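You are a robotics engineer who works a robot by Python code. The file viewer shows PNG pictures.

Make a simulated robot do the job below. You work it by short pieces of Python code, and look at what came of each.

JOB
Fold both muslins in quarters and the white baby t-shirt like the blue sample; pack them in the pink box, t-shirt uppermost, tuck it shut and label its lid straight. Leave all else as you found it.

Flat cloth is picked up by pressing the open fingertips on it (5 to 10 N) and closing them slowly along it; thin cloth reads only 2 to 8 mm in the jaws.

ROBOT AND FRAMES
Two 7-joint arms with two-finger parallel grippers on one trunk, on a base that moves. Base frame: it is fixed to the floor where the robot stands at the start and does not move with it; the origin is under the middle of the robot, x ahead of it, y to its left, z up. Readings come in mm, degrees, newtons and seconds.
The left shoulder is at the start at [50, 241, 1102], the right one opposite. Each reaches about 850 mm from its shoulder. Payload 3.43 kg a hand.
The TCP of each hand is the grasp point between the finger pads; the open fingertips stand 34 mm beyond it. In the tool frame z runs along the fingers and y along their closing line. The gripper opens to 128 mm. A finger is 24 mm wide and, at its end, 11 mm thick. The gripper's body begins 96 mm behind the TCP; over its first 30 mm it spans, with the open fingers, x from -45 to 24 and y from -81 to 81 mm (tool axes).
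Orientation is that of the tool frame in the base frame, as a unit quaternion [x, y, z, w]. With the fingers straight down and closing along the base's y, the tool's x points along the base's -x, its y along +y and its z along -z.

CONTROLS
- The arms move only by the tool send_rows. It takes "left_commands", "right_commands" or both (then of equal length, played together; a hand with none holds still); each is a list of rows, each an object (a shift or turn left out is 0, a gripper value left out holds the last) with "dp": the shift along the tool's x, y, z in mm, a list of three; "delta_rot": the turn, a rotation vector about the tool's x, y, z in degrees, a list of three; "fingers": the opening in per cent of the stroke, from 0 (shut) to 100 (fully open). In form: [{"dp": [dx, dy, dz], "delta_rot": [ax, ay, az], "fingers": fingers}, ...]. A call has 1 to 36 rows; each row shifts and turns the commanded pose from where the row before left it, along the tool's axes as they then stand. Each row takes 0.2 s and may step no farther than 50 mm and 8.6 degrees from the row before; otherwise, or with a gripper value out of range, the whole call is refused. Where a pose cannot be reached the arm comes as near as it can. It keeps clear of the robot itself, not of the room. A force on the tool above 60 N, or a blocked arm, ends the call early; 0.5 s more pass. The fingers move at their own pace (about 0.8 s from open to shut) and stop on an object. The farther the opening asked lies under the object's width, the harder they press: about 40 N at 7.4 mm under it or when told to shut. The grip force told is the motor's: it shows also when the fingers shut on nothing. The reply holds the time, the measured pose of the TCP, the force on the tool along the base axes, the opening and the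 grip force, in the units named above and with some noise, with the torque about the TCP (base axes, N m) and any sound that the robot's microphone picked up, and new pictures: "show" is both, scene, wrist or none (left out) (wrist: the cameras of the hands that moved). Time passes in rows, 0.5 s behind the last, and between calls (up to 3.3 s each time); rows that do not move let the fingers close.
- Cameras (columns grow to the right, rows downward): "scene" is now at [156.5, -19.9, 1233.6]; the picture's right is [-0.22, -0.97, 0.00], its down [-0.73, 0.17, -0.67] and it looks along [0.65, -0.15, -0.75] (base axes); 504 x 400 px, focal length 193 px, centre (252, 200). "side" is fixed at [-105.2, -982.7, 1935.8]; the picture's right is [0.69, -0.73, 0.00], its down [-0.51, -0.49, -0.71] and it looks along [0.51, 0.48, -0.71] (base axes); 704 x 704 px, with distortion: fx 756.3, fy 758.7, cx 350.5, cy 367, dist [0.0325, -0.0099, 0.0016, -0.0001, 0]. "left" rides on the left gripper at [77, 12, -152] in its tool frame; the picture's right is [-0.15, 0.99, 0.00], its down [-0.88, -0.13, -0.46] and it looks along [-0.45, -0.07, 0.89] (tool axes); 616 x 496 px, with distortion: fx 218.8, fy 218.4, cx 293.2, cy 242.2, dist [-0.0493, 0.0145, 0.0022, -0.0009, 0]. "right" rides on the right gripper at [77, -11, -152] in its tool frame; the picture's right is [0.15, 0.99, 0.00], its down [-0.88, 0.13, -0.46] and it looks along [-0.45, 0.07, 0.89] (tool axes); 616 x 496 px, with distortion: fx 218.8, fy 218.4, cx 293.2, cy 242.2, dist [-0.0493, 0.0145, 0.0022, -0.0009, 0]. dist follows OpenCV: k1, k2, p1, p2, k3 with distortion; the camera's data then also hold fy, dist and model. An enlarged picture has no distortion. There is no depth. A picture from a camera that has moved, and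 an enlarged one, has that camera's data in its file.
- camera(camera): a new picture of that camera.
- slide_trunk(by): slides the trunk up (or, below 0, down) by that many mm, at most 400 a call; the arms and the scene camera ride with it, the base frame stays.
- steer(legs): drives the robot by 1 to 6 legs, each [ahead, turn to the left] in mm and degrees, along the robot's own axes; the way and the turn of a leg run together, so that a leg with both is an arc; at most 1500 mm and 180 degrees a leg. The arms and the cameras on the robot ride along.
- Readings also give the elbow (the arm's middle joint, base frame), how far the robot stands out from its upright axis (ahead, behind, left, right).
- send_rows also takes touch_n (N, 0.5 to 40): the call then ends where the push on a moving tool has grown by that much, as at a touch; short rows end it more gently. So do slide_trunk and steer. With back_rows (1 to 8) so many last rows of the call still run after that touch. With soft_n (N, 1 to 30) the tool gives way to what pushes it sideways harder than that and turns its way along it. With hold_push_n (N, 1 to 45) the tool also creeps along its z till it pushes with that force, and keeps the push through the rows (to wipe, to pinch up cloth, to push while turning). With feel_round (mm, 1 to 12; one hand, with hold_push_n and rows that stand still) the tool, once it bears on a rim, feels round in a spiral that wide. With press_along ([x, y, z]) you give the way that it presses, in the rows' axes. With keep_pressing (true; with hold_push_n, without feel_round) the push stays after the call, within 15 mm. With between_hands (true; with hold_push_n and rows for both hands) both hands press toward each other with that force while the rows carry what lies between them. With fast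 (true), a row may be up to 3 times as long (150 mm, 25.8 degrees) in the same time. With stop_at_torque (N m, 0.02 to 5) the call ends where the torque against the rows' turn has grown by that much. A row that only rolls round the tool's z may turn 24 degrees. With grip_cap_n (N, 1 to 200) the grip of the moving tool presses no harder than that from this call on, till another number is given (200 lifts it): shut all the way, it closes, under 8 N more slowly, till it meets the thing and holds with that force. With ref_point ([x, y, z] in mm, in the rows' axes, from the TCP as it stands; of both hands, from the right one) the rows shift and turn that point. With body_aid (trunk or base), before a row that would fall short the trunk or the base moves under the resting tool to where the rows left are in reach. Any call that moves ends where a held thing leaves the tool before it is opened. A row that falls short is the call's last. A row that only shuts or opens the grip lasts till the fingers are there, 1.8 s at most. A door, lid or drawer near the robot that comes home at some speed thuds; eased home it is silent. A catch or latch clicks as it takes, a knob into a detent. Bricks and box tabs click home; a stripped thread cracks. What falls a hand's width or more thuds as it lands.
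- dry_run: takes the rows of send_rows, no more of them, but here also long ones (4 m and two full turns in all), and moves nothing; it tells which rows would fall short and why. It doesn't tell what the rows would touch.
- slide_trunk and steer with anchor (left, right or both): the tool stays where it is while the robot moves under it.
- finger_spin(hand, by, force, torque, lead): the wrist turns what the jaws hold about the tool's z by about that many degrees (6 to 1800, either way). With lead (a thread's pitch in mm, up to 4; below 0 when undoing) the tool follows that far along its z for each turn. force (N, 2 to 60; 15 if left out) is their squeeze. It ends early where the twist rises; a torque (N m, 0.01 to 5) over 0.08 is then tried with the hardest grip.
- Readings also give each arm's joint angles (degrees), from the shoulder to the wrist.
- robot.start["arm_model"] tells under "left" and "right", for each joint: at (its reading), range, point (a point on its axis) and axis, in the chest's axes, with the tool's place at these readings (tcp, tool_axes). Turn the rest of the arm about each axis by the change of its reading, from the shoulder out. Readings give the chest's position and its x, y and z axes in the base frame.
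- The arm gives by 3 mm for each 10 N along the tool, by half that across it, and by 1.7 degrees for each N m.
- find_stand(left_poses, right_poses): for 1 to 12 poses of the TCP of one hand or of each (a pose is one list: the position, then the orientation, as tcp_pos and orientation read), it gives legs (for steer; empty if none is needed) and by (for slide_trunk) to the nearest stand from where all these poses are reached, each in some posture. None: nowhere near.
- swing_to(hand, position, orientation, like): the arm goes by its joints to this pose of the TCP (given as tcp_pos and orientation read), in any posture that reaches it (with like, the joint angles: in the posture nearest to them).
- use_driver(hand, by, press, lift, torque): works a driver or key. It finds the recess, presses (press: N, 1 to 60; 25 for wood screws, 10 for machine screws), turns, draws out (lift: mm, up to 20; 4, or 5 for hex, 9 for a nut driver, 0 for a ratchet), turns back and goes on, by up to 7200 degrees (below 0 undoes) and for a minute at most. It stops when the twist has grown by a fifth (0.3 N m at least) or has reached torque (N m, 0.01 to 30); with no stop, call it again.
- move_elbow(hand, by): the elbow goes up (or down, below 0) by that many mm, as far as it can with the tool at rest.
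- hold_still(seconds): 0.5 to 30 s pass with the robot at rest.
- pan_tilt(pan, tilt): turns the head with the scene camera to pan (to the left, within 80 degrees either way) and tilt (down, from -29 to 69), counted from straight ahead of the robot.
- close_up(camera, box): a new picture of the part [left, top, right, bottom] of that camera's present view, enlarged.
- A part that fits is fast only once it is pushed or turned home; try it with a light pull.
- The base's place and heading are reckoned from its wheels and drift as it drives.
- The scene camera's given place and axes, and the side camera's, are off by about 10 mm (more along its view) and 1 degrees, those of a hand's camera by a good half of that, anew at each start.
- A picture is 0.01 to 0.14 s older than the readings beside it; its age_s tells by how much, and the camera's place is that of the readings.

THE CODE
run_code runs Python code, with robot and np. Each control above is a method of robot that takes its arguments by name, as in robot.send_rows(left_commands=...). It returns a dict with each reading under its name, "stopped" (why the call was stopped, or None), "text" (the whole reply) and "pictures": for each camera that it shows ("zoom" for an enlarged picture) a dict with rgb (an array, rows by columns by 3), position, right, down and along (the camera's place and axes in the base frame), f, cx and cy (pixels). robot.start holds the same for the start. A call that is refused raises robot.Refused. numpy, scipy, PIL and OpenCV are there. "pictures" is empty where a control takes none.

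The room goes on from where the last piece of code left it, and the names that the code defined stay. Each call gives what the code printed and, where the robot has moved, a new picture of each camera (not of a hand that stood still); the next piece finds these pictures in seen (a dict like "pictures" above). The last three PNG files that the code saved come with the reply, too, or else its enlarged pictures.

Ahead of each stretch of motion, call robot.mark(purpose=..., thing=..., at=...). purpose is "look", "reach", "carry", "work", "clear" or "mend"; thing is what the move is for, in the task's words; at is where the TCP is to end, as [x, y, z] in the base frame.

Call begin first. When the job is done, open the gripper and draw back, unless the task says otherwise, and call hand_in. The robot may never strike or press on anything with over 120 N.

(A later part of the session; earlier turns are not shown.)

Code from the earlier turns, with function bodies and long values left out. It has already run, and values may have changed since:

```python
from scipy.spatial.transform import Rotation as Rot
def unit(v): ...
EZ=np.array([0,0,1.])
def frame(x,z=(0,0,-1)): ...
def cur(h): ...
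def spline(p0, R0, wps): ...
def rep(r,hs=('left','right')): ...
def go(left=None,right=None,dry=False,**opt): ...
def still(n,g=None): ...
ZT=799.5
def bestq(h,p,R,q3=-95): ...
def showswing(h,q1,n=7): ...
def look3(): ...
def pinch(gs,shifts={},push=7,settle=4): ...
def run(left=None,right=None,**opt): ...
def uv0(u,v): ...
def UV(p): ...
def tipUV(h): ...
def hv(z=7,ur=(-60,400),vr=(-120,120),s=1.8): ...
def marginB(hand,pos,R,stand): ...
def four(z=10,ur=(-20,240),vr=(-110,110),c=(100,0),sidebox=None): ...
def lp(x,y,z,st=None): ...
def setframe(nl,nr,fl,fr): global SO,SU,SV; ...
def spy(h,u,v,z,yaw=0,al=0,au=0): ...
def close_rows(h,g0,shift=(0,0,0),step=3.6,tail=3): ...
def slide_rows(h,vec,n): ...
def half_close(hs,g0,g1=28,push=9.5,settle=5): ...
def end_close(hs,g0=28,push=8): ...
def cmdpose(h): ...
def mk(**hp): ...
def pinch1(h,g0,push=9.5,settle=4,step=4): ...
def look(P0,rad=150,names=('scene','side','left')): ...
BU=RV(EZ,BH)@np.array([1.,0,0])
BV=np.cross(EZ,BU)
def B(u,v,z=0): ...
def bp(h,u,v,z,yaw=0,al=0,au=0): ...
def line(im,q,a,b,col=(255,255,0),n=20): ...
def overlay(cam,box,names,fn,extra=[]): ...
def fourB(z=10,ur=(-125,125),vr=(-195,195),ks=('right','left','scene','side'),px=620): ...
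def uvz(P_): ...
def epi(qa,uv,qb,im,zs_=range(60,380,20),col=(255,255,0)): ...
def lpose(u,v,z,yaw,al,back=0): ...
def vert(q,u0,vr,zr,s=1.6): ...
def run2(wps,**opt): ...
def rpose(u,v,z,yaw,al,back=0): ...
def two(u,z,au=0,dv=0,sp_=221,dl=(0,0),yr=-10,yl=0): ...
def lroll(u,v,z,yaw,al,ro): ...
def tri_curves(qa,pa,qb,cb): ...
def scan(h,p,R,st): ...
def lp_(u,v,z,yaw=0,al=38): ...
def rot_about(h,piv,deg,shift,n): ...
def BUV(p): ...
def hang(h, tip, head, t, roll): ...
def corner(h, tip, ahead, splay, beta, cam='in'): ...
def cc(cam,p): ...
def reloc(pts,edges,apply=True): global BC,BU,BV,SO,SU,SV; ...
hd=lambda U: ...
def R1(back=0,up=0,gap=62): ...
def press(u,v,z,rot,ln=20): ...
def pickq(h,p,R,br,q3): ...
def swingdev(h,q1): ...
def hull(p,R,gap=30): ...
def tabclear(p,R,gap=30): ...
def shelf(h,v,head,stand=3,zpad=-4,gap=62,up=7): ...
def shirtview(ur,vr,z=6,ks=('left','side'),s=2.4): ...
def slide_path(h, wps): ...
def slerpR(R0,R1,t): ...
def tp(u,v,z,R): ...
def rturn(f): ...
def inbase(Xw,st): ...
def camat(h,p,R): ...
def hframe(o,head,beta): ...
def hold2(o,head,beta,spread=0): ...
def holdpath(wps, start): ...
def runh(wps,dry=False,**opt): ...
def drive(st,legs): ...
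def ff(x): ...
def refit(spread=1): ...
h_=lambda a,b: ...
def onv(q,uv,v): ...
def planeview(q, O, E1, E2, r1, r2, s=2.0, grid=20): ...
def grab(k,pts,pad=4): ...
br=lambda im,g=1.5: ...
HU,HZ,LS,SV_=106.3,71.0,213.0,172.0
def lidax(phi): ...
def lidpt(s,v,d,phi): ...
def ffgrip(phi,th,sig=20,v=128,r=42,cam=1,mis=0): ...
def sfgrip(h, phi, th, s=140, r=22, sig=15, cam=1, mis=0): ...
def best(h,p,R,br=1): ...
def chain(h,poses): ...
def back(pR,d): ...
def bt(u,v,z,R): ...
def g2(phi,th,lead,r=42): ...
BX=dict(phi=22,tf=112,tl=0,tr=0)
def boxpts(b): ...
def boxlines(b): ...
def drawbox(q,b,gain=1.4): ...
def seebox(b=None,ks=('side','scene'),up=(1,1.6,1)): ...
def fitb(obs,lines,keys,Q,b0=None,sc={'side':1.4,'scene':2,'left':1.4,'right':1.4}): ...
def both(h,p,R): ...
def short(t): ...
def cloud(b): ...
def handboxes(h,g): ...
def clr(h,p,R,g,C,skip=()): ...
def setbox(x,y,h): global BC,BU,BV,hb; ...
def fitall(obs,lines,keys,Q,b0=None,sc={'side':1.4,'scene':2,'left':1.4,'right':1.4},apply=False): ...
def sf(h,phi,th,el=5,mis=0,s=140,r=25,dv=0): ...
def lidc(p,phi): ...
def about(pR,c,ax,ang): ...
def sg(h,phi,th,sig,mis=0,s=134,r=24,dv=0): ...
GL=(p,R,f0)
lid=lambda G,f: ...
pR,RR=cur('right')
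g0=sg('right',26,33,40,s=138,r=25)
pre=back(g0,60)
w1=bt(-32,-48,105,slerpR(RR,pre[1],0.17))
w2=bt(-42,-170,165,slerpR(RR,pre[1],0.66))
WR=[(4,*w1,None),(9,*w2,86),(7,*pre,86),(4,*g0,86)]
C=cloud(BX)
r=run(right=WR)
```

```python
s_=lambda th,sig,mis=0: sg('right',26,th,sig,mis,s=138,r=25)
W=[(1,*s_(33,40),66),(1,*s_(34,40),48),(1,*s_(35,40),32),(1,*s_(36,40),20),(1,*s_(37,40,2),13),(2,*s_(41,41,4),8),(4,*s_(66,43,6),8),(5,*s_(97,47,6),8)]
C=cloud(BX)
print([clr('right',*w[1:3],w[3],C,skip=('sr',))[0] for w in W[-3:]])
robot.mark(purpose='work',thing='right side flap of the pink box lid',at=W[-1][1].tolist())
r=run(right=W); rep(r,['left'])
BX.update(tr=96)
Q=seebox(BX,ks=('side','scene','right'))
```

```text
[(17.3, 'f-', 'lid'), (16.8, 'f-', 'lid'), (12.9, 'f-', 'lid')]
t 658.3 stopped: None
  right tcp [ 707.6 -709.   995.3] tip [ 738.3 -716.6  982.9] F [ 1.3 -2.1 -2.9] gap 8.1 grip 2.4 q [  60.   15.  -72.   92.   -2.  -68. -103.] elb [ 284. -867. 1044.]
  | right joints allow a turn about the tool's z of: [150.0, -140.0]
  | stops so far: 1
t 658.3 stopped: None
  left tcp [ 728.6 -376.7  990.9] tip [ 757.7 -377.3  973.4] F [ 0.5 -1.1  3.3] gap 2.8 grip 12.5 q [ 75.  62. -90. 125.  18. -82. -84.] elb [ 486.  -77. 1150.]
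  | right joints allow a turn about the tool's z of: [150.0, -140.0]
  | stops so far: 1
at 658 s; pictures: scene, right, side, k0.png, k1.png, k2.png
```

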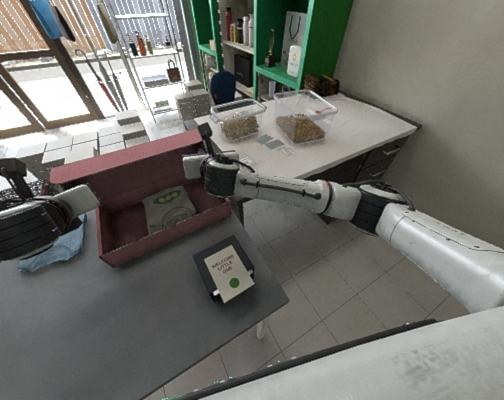

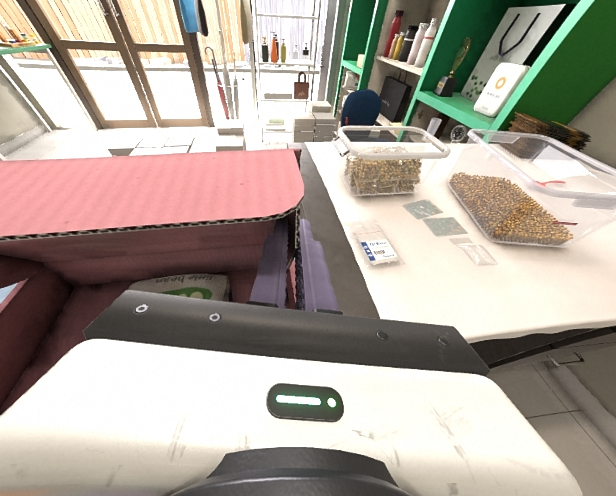

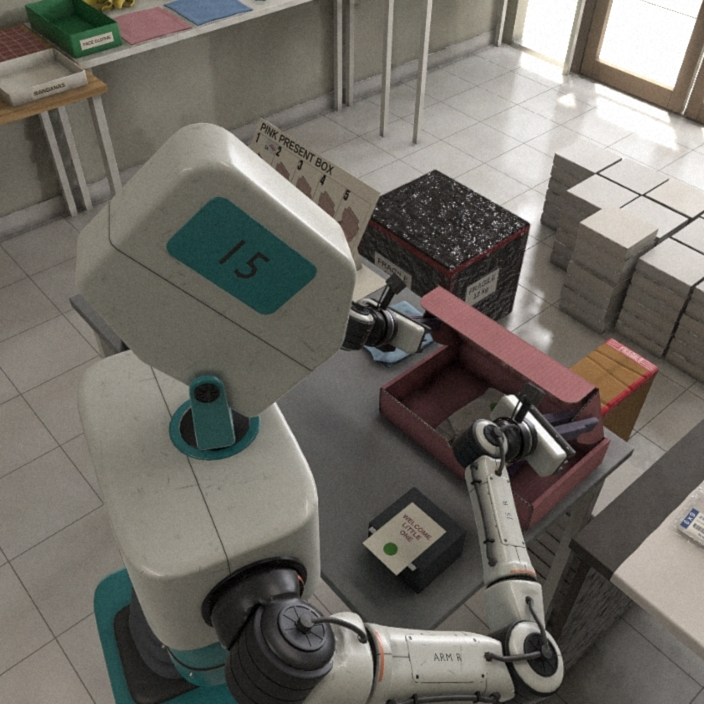

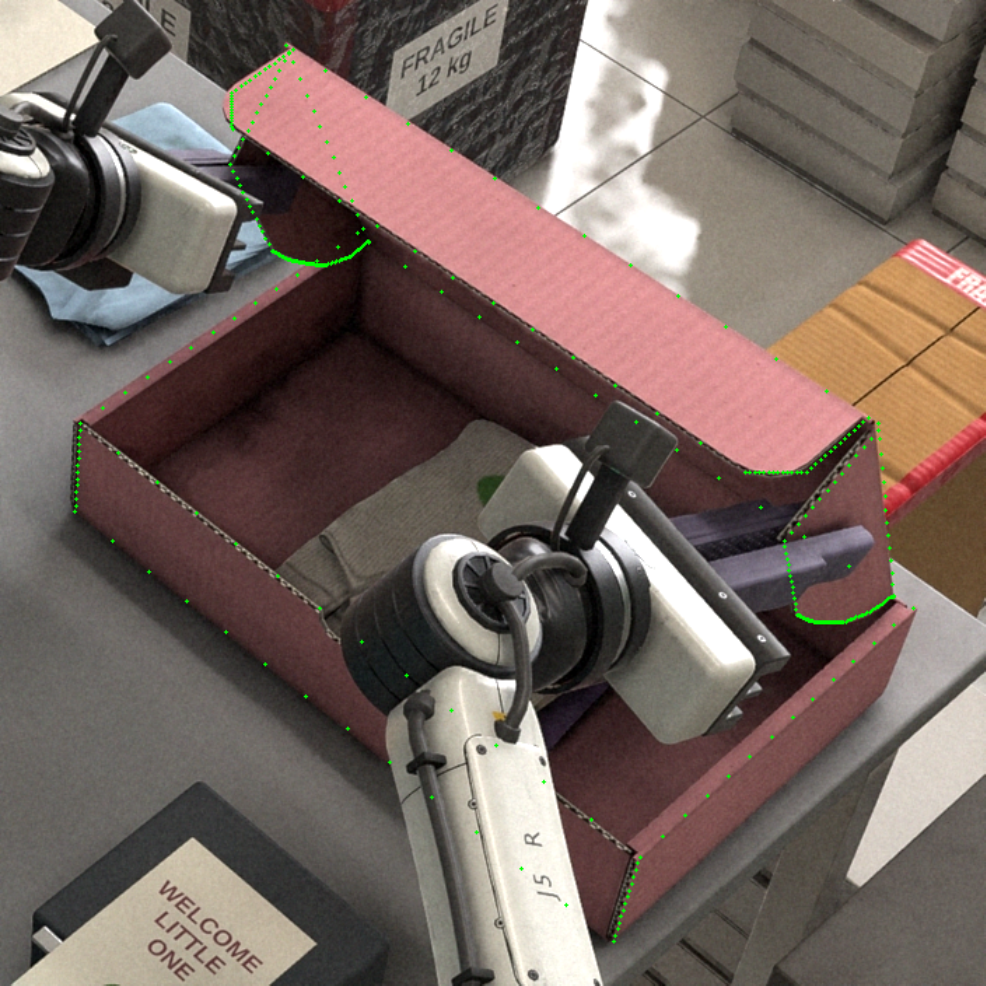

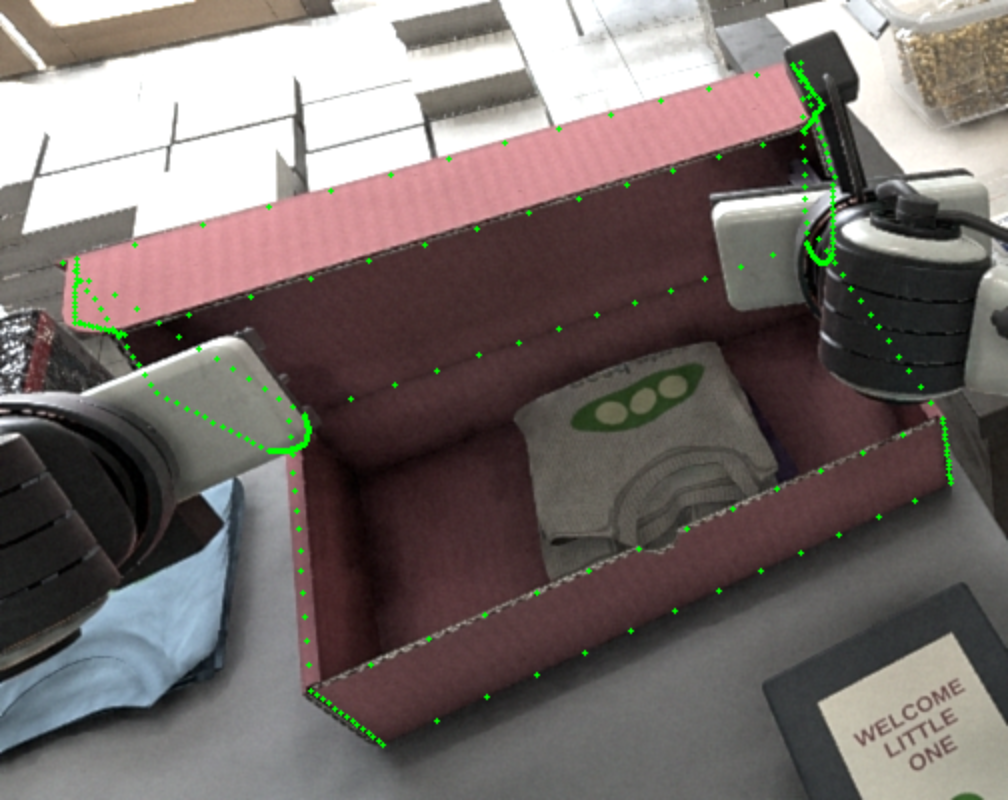

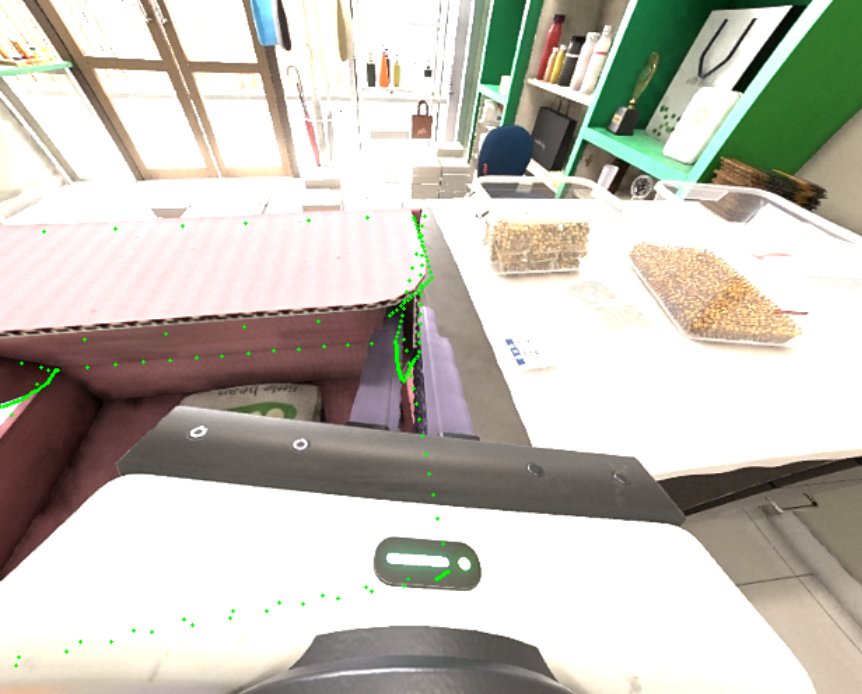

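```python
rr=lambda f:sg('right',f,97,47+(f-26)*0.5,6,s=138-(f-26)/13,r=25+(f-26)*3/26)
print(short(chain('right',[rr(34),rr(42),rr(52)])),short(chain('left',[lid(GL,f) for f in (34,42,52,58)])))
print([ (f,clr('right',*rr(f),8,cloud(dict(BX,phi=f)),skip=('sr',))[:2],BUV(rr(f)[0]-236*rr(f)[1][:,2])) for f in (42,52)])
robot.mark(purpose='work',thing='lid of the pink box',at=lid(GL,42)[0].tolist())
r=run(left=[(2,*lid(GL,f),None) for f in (31,37,42)],right=[(2,*rr(f),None) for f in (31,37,42)])
BX.update(phi=42)
Q=seebox(BX,ks=('side','scene','right'))
```

```text
every row is in reach every row is in reach
[(42, [(13.5, 'f-', 'lid'), (13.6, 'f-b', 'ff')], array([-265.1, -133.9,  218.2])), (52, [(6.0, 'f-b', 'ff'), (14.1, 'f-', 'lid')], array([-283.2, -138.2,  173.1]))]
t 659.3 stopped: stopped in row 2 (right hand): the held thing left the tool; the commanded pose is now the measured one
  left tcp [ 722.  -375.7  984.8] tip [ 752.  -376.3  968.8] F [ 1.7 -1.9  1.3] gap 2.8 grip 12.2 q [ 73.  62. -91. 127.  11. -83. -81.] elb [ 484.  -76. 1143.]
  right tcp [ 701.1 -708.2  989.8] tip [ 732.2 -715.5  978.1] F [ 0.5 -2.4 -2.1] gap 7.8 grip 0.6 q [  58.   16.  -73.   94.   -4.  -67. -102.] elb [ 277. -872. 1038.]
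  | left joints allow a turn about the tool's z of: [120.0, -330.0]
  | right joints allow a turn about the tool's z of: [150.0, -140.0]
  | stops so far: 1
  | stopped in row 2 (right hand): the held thing left the tool; the commanded pose is now the measured one
at 659 s; pictures: scene, right, left, side, k0.png, k1.png, k2.png
```

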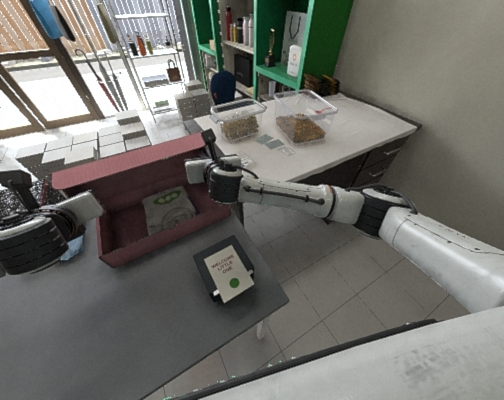

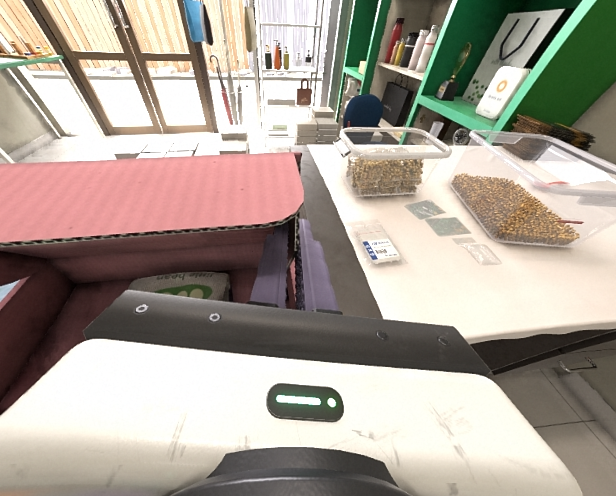

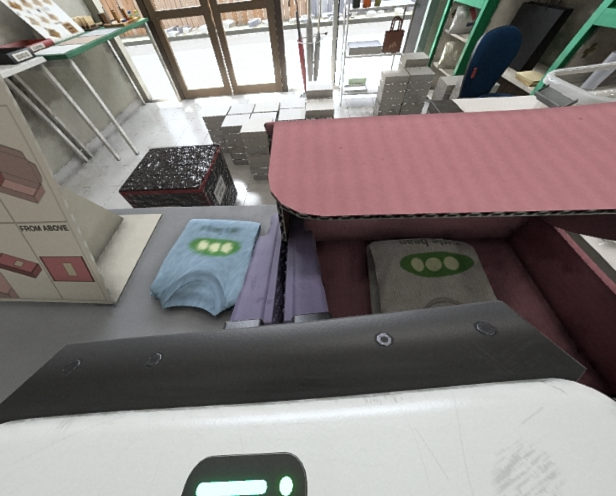

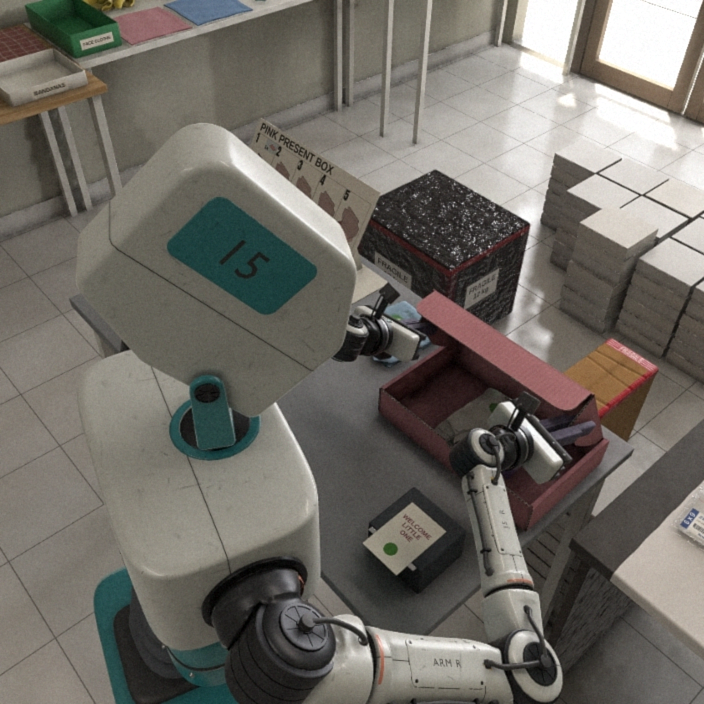

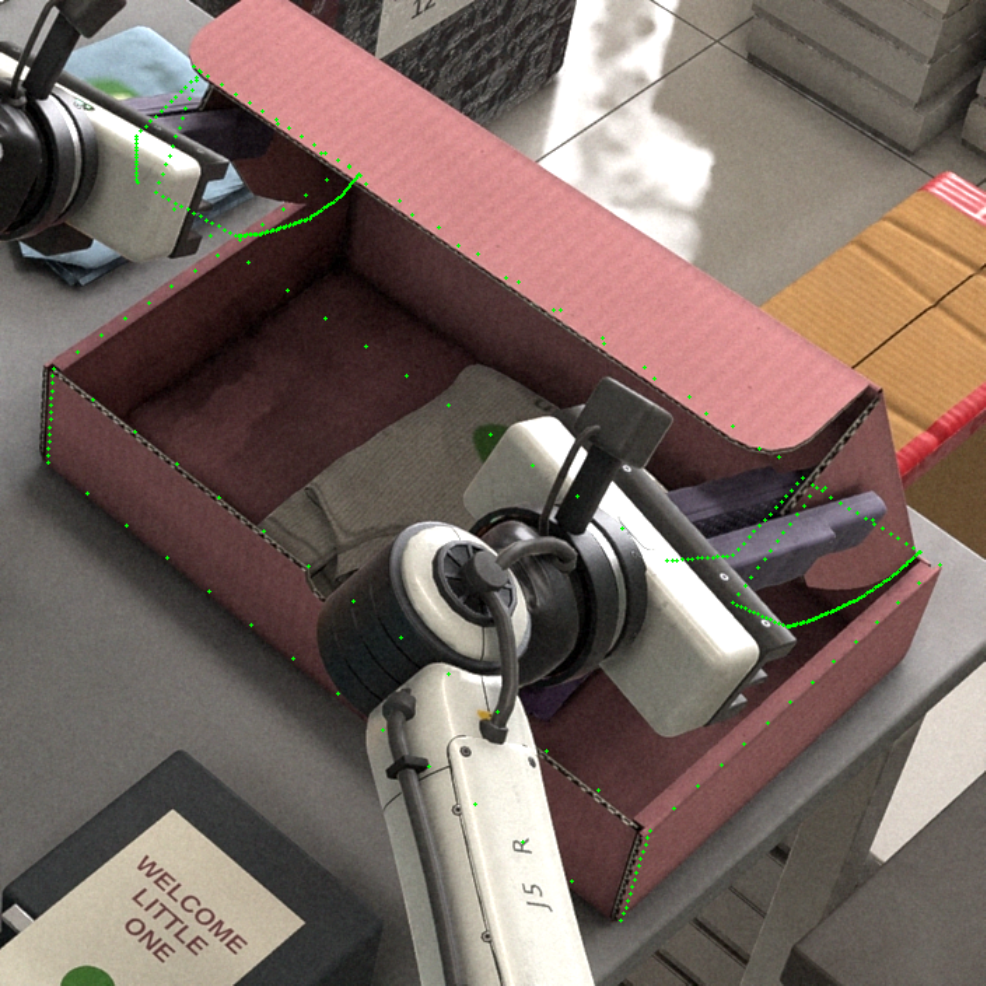

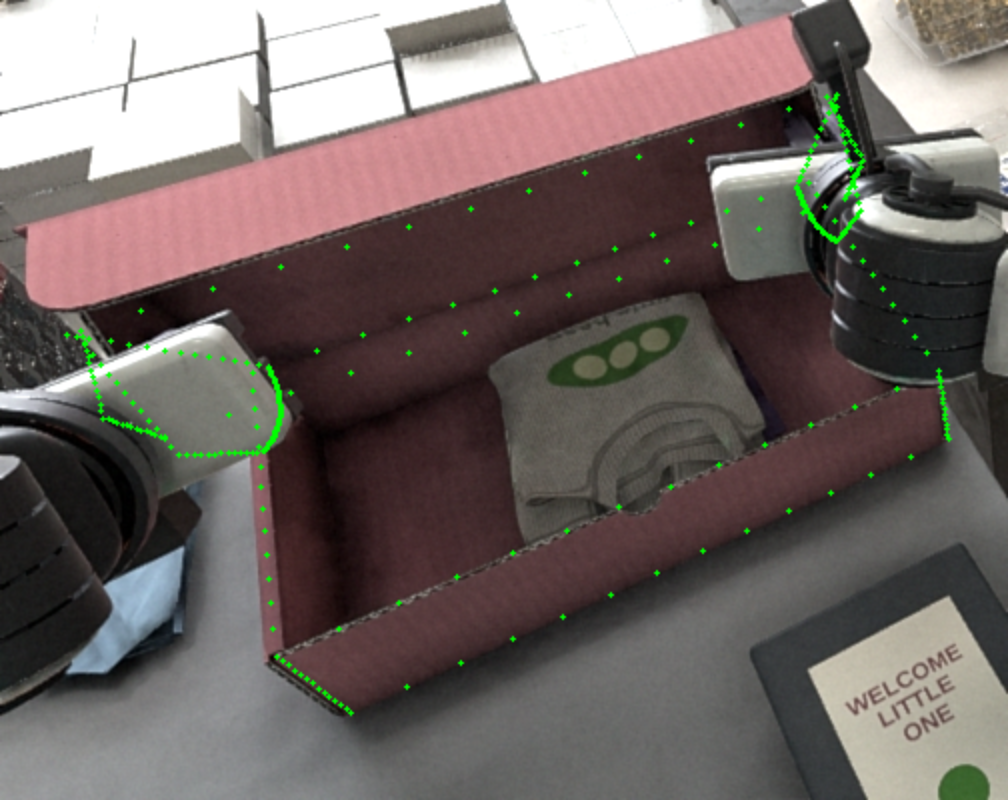

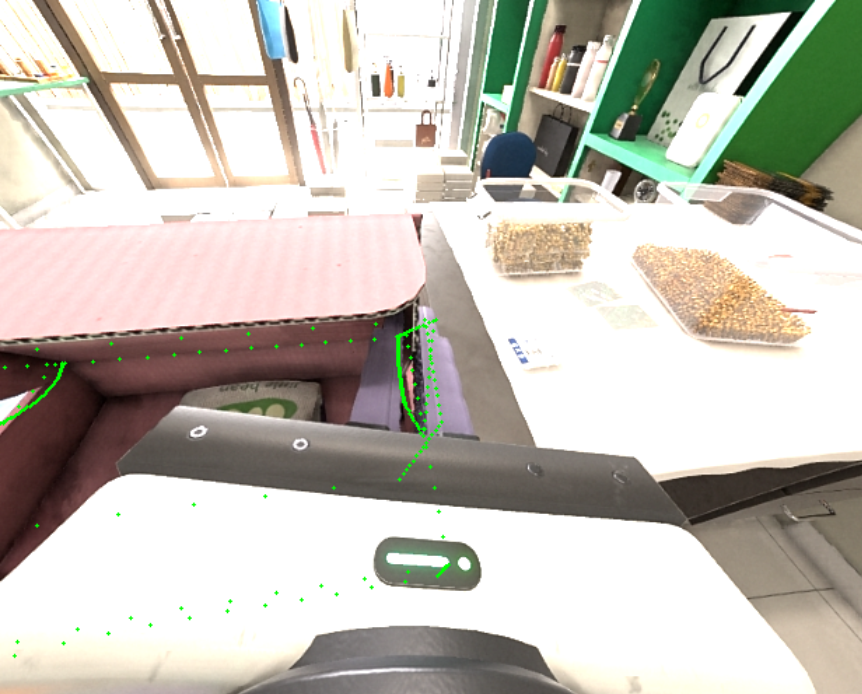

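```python
fitall([('side','rimFL',(49,365)),('side','rimFR',(640,827)),('side','botFR',(616,917)),('side','f0R',(869,386)),('scene','rimFL',(271,657)),('scene','botFL',(346,714)),('scene','f0L',(27,228)),('right','f0R',(415,214))],[],['phi'],Q,dict(BX,phi=30),apply=True)
H0=B(HU,0,HZ); GL=(*cur('left'),BX['phi']); f0=BX['phi']
for h in ('left','right'):
    p,R=cur(h); print(h,lidc(p+34*R[:,2],f0),R[:,1]@BV)
p,R=cur('right'); t0=lidc(p+34*R[:,2],f0)
def rr(f):
    a=(f-30)/22; return sg('right',f,97,49+11*a,6,s=t0[0]+(133-t0[0])*a,r=t0[2]+(31-t0[2])*a,dv=t0[1]+169)
print([ (f,clr('right',*rr(f),8,cloud(dict(BX,phi=f)),skip=('sr',))[:2],BUV(rr(f)[0]-236*rr(f)[1][:,2])) for f in (42,52)])
robot.mark(purpose='work',thing='lid of the pink box',at=lid(GL,43)[0].tolist())
r=run(left=[(2,*lid(GL,f),None) for f in (36,43)],right=[(2,*rr(f),None) for f in (36,43)])
BX.update(phi=43)
Q=seebox(BX,ks=('side','scene','right'))
```

```text
box [ 727.4 -543.3   -4.8] was [ 728.2 -545.1   -4.5] {'phi': 29.0} [ 0.  0.  3.  1. -2.  2.  0. -5. -1.  0. -0.  0.  3. -1. -4.  6.]
left [132.3 168.4  36.1] -0.9948782200895515
right [ 136.4 -171.2   24.2] -0.9763675986765434
[(42, [(14.7, 'f-', 'lid'), (15.7, 'f-b', 'ff')], array([-264.5, -136. ,  215.8])), (52, [(10.0, 'f-b', 'ff'), (17.0, 'body', 'ff')], array([-282.7, -140.1,  168.9]))]
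t 660.4 stopped: None
  left tcp [ 698.8 -373.5  951.6] tip [ 731.9 -374.4  943.7] F [2.7 0.1 1.5] gap 2.5 grip 12.0 q [ 62.  59. -99. 126. -19. -90. -68.] elb [ 479.  -83. 1105.]
  right tcp [ 675.2 -705.8  957.4] tip [ 707.6 -712.8  949.7] F [ 1.  -3.3 -0.3] gap 7.8 grip 1.1 q [ 51.  20. -76.  97. -20. -64. -91.] elb [ 245. -877. 1006.]
  | left joints allow a turn about the tool's z of: [130.0, -320.0]
  | right joints allow a turn about the tool's z of: [140.0, -140.0]
  | stops so far: 1
at 660 s; pictures: scene, right, left, side, k0.png, k1.png, k2.png
```

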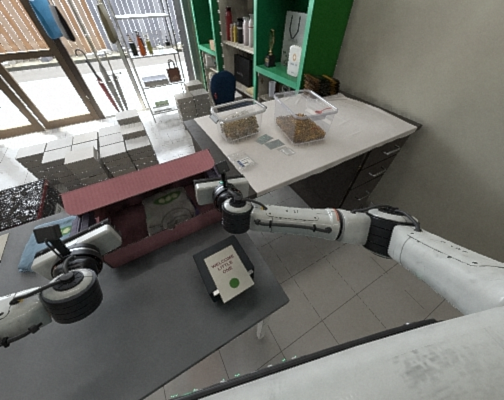

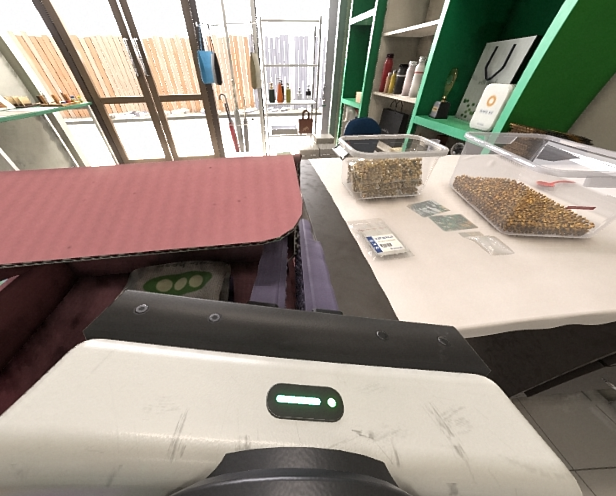

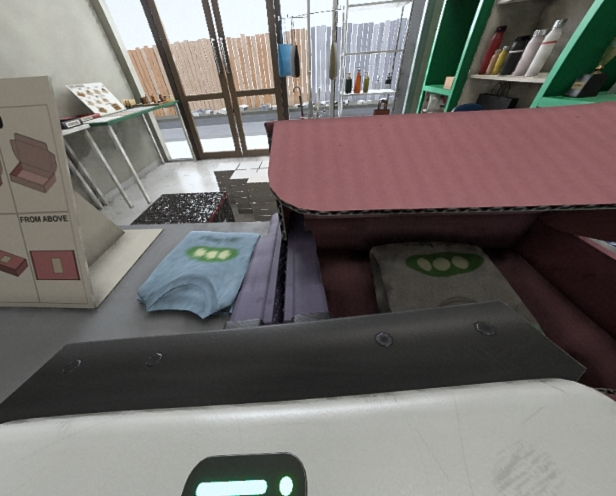

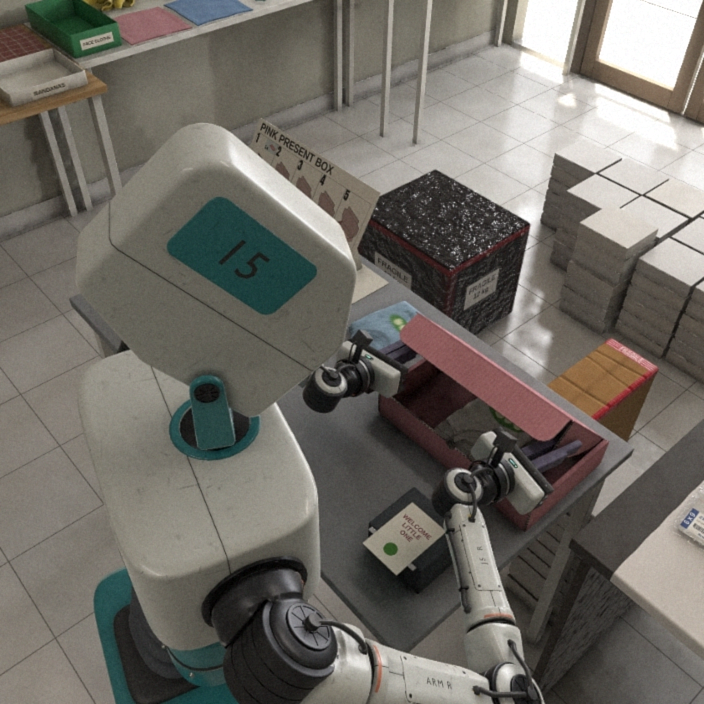

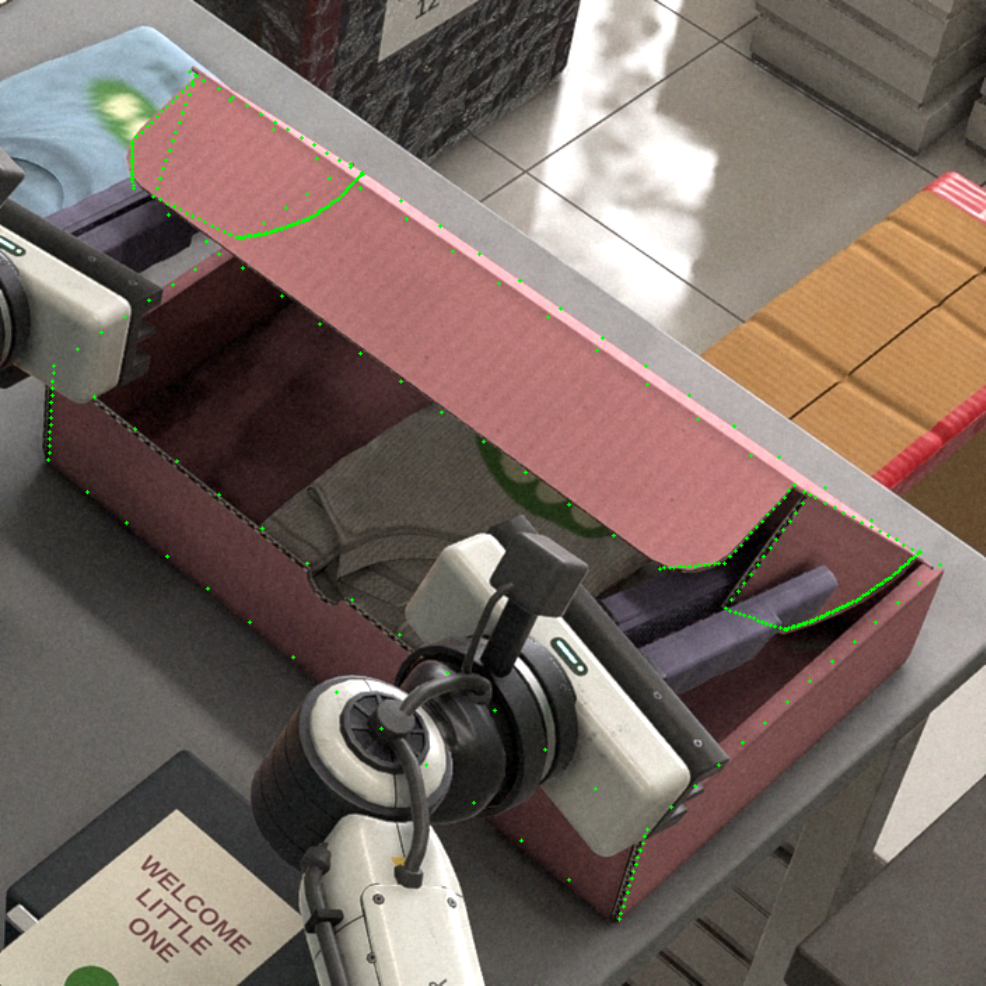

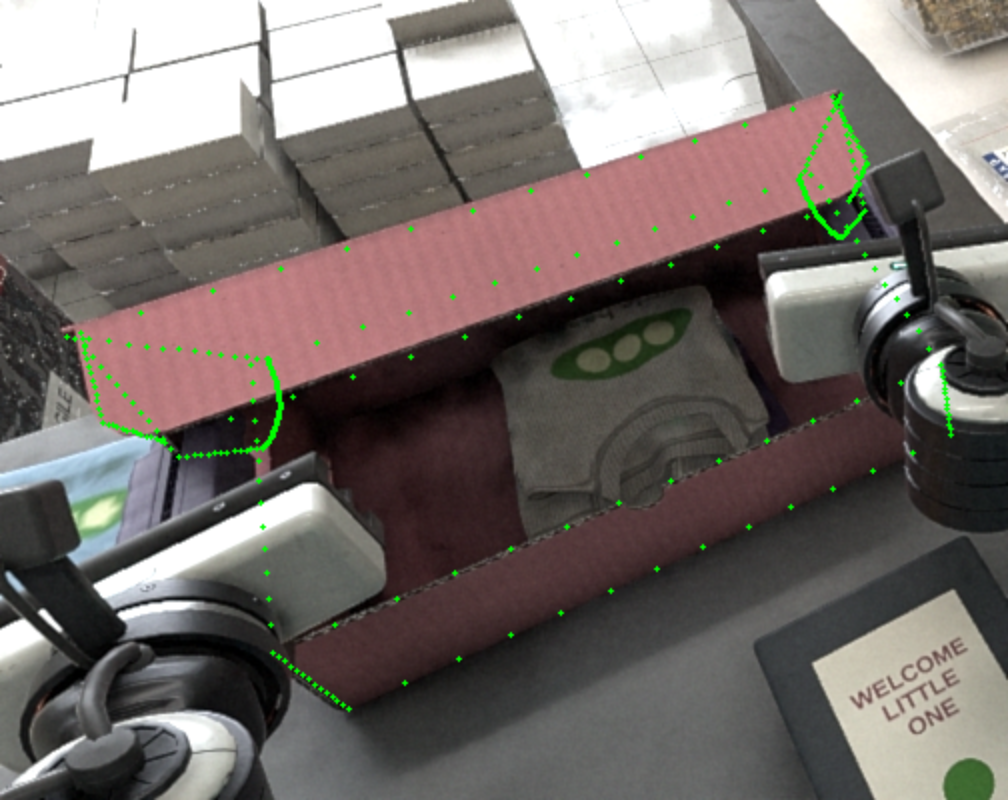

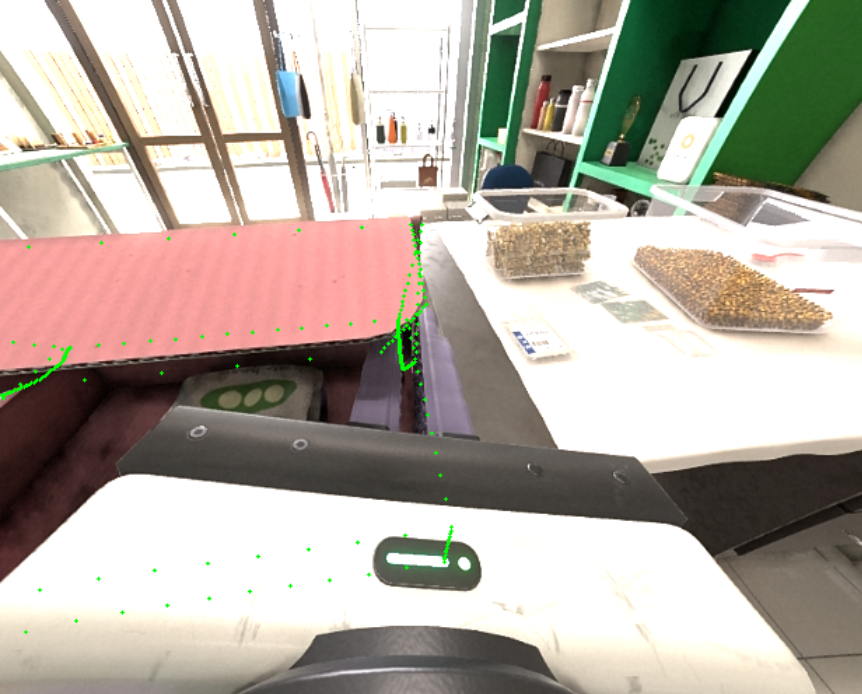

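```python
print(clr('left',*lid(GL,53),3,cloud(dict(BX,phi=53)),skip=('sl',))[:3],clr('right',*rr(53),8,cloud(dict(BX,phi=53)),skip=('sr',))[:3])
robot.mark(purpose='work',thing='lid of the pink box',at=lid(GL,53)[0].tolist())
r=run(left=[(2,*lid(GL,f),None) for f in (48,53)],right=[(2,*rr(f),None) for f in (48,53)])
BX.update(phi=53)
Q=seebox(BX,ks=('side','scene','left'))
```

```text
[(24.1, 'f+b', 'ff'), (24.8, 'f+', 'lid'), (26.3, 'f-', 'lid')] [(9.5, 'f-b', 'ff'), (17.0, 'body', 'ff'), (17.4, 'f-', 'lid')]
t 661.7 stopped: None
  left tcp [ 686.2 -372.7  923.6] tip [ 720.1 -373.7  921.1] F [1.1 0.3 3.4] gap 2.5 grip 12.2 q [  55.   54. -104.  119.  -35.  -95.  -61.] elb [ 476.  -98. 1074.]
  right tcp [ 661.9 -704.3  930.3] tip [ 694.9 -710.9  925.5] F [ 0.2 -2.7 -2.2] gap 7.8 grip 0.6 q [ 45.  21. -78.  96. -33. -60. -82.] elb [ 225. -874.  986.]
  | left joints allow a turn about the tool's z of: [130.0, -300.0]
  | right joints allow a turn about the tool's z of: [150.0, -150.0]
  | stops so far: 1
at 662 s; pictures: scene, right, left, side, k0.png, k1.png, k2.png
```

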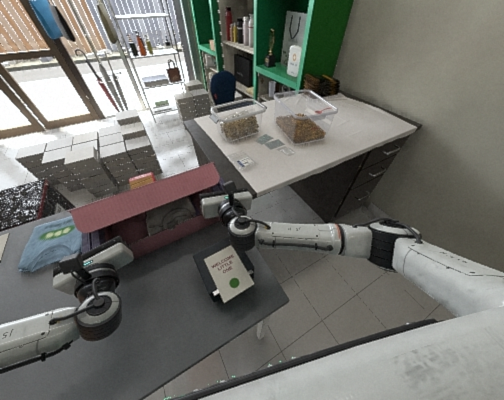

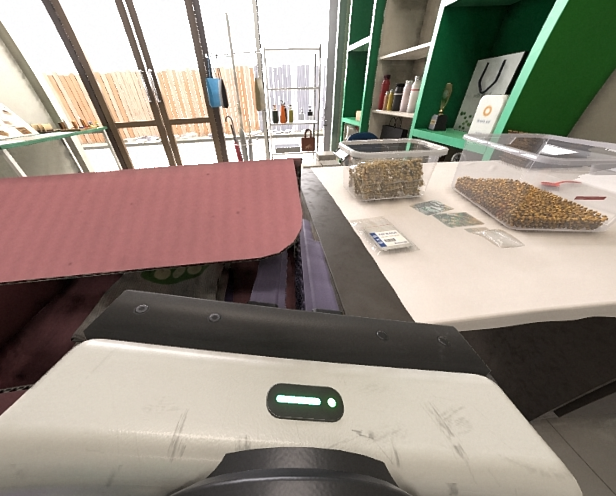

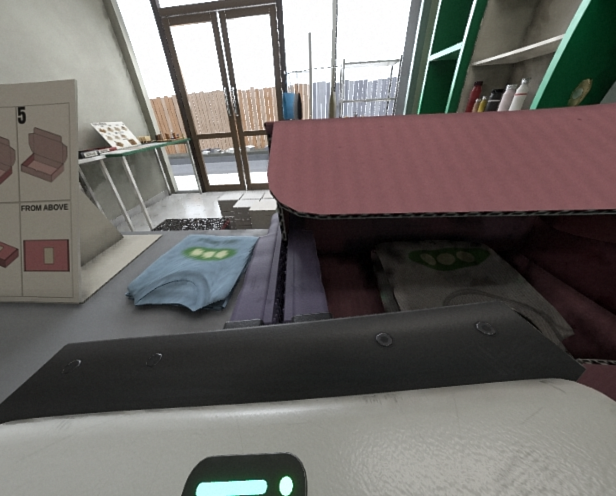

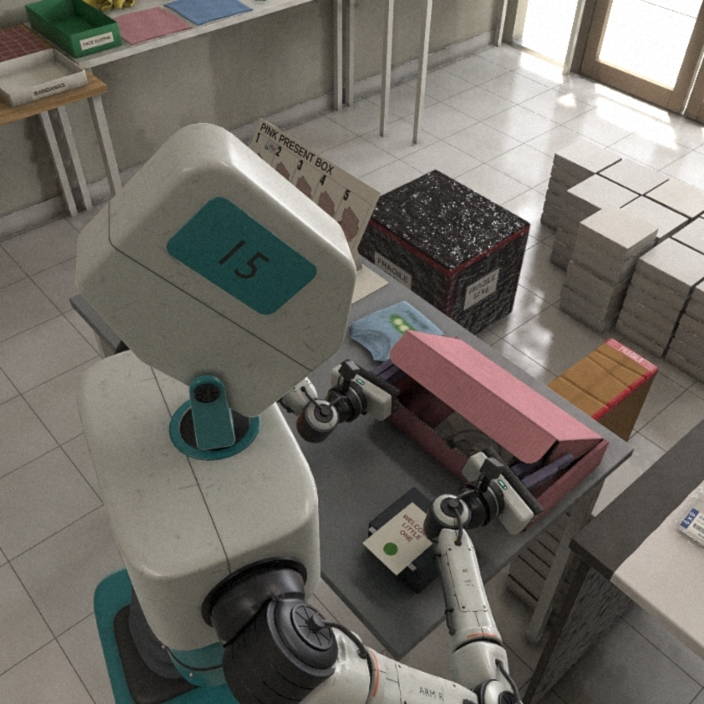

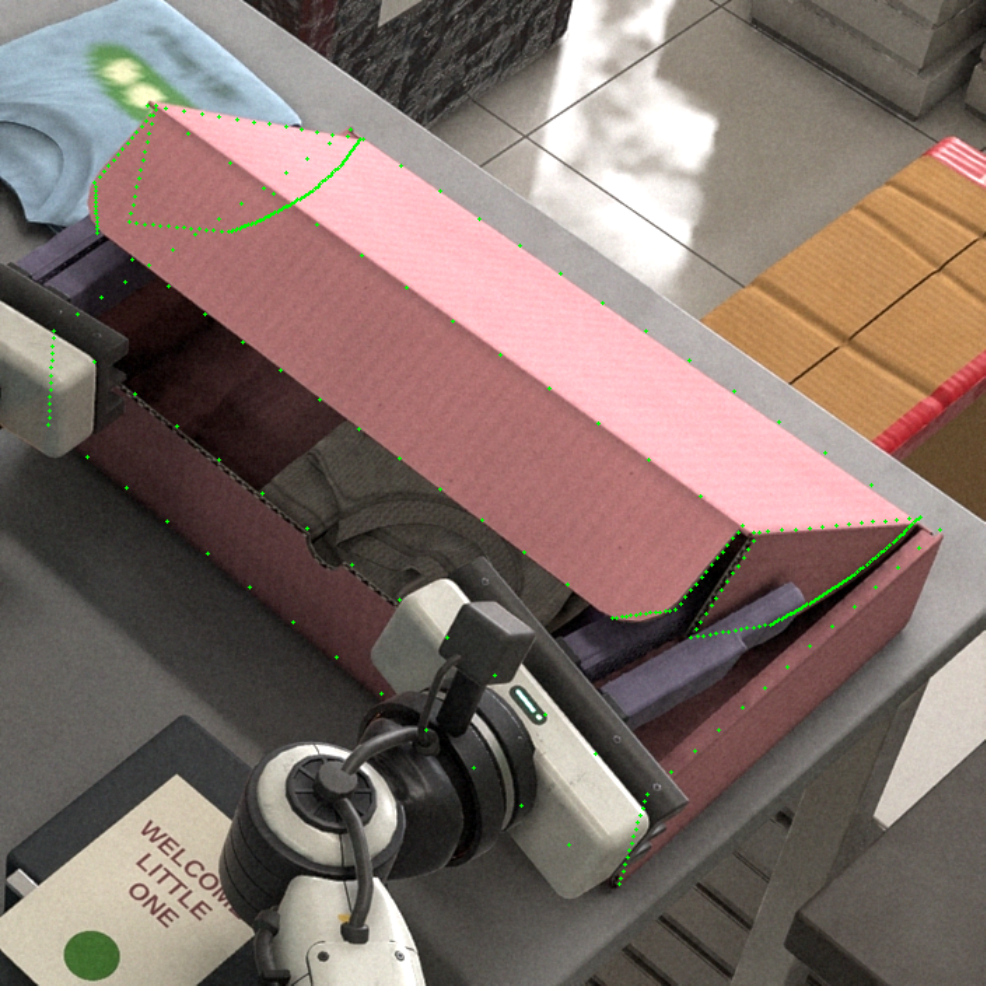

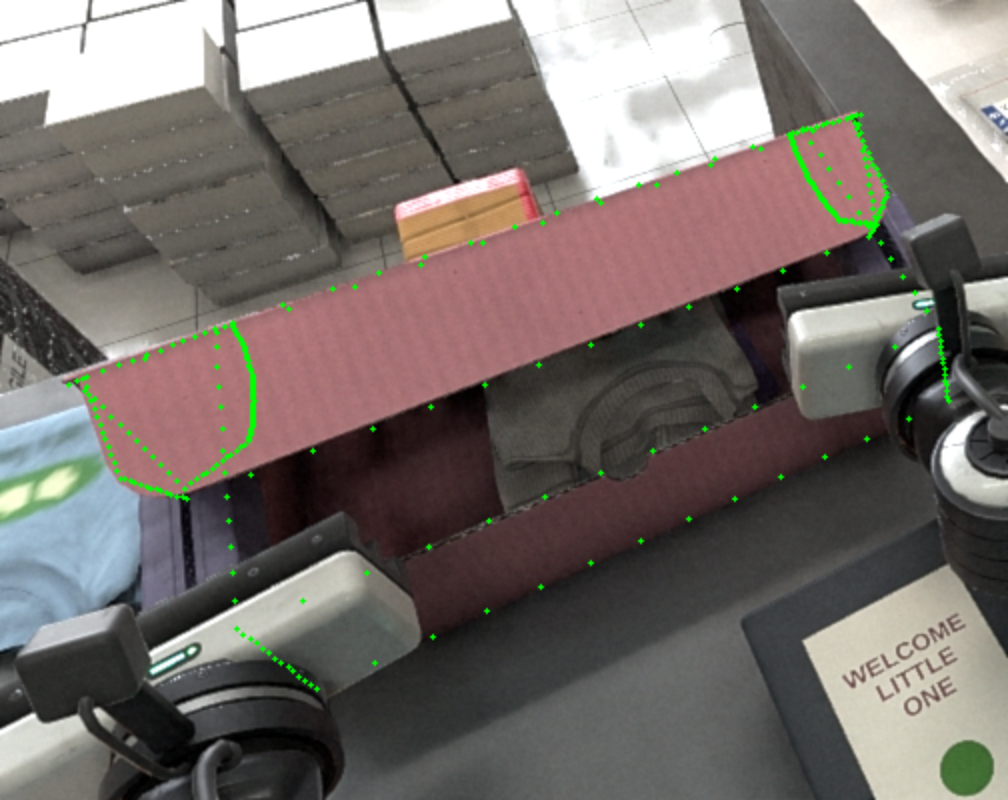

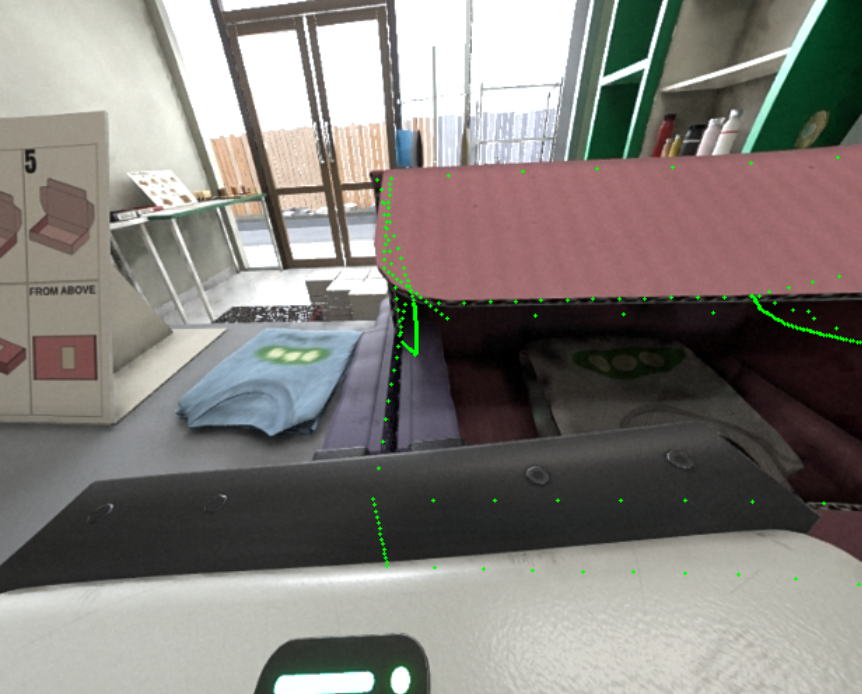

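```python
fitall([('side','botFR',(615,883)),('side','f0R',(739,528)),('side','f0L',(157,103)),('side','rimBR',(939,533)),('side','topR',(690,635)),('scene','f0L',(78,377)),('scene','f0R',(851,116)),('left','f0L',(384,171))],[('side','f2L','f2R',(200,302)),('side','f2L','f2R',(600,607))],['phi','tf','tr'],Q,apply=False)
def vb(phi,th,beta,g,v=25,cam=-1):
    es,ed=lidax(phi); ef,nf=lidax(phi+th); C0=lidpt(LS,v,0,phi)
    z=BU*np.cos(np.radians(beta))-EZ*np.sin(np.radians(beta)); y=BU*np.sin(np.radians(beta))+EZ*np.cos(np.radians(beta))
    A0=C0-1.5*ed; B0=C0-1.5*nf
    M=np.array([[-es@z,-ef@z],[-es@y,-ef@y]]); a,b=np.linalg.solve(M,[-(A0-B0)@z,g-(A0-B0)@y])
    tip=(A0-a*es+B0+b*ef)/2; R=frame(cam*BV,z); vb.ab=(round(a),round(b)); return tip-34*z,R
for args in ((53,76,76),(62,82,72),(68,110,68),(71,111,66),(74,109,65),(78,104,64)):
    q=vb(*args,44); b=dict(BX,phi=args[0],tf=args[1],tl=90,tr=90); N=boxpts(b)
    print(args,vb.ab,BUV(q[0]+34*q[1][:,2]),'flap tip',BUV(N['f2L']),both('right',*q),clr('right',*q,44,cloud(b))[:3])
pR,RR=cur('right'); V0=vb(53,76,76,44); print(np.degrees(Rot.from_matrix(RR.T@V0[1]).magnitude()),np.degrees(Rot.from_matrix(RR.T@vb(53,76,76,44,cam=1)[1]).magnitude()),BUV(pR+34*RR[:,2]))
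for cam in (-1,1):
    V0=vb(53,76,76,44,cam=cam)
    P=[(pR-88*unit(RR[:,2]*[1,1,0]),RR),bt(-140,-200,180,slerpR(RR,V0[1],0.25)),bt(-110,-90,250,slerpR(RR,V0[1],0.7)),back(V0,45),V0]+[vb(*a,44,cam=cam) for a in ((62,82,72),(68,110,68),(78,104,64))]
    print(cam,short(chain('right',P)))
```

```text
box [ 727.  -542.8   -5.2] was [ 727.4 -543.3   -4.8] {'phi': 52.6, 'tf': 62.7, 'tr': 95.1} [-2.  2.  1. -5. -1.  2. -1. -1. -2.  2. -0. -3. -2.  1.  4.  3. -1.  1.]
(53, 76, 76) (18, 34) [-69.9  25.  184.2] flap tip [-112.   149.   160.2] m3 [98, -20, -91, 46, 87, -83, -41] | m3 [98, -20, -91, 46, -93, 83, 139] [(1.8, 'f+', 'ff'), (1.9, 'f-', 'lid'), (12.5, 'f-', 'ff')]
(62, 82, 72) (25, 31) [-80.1  25.  153.9] flap tip [-118.2  149.   120.8] m8 [93, -15, -90, 59, 77, -81, -32] | m8 [93, -15, -90, 59, -103, 81, 148] [(2.3, 'f+', 'ff'), (2.9, 'f-', 'lid'), (18.3, 'f-', 'ff')]
(68, 110, 68) (41, 30) [-73.4  25.  128.7] flap tip [-93.4 149.   88.8] m9 [88, -13, -90, 64, 68, -79, -28] | m9 [88, -13, -90, 64, -112, 79, 152] [(2.0, 'f+', 'ff'), (2.9, 'f-', 'lid'), (14.4, 'f+', 'lid')]
(71, 111, 66) (42, 30) [-75.5  25.  119.3] flap tip [-92.9 149.   78.4] m11 [86, -12, -91, 67, 65, -78, -25] | m11 [86, -12, -91, 67, -115, 78, 155] [(1.8, 'f+', 'ff'), (2.4, 'f-', 'lid'), (13.3, 'f+', 'lid')]
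(74, 109, 65) (41, 28) [-78.5  25.  110.5] flap tip [-95.2 149.   67.8] m11 [83, -11, -89, 69, 60, -79, -25] | m11 [83, -11, -89, 69, -120, 79, 155] [(1.6, 'f+', 'ff'), (2.7, 'f-', 'lid'), (12.8, 'f+', 'lid')]
(78, 104, 64) (40, 26) [-82.9  25.   98.9] flap tip [-99.9 149.   53.3] m12 [82, -10, -90, 72, 58, -78, -22] | m12 [82, -10, -90, 72, -122, 78, 158] [(1.9, 'f+', 'ff'), (2.1, 'f-', 'lid'), (12.7, 'f+', 'lid')]
97.18044335362748 119.95876087184037 [ -18.5 -169.8  126. ]
-1 right hand would fall short: row 4, 5 (row 4: the arm would meet the robot's body; short by 10.0 mm and 2.0 degrees; another posture of the arm reaches the last pose; with body_aid the robot looks for a place from which the rows are in reach)
1 right hand would fall short: row 4, 5, 6, 7, 8 (row 4: joint 7 at its end (1 is at the shoulder); short by 130.0 mm and 36.0 degrees; another posture of the arm reaches the last pose; with body_aid the robot looks for a place from which the rows are in reach)
at 662 s; pictures: scene, side
```

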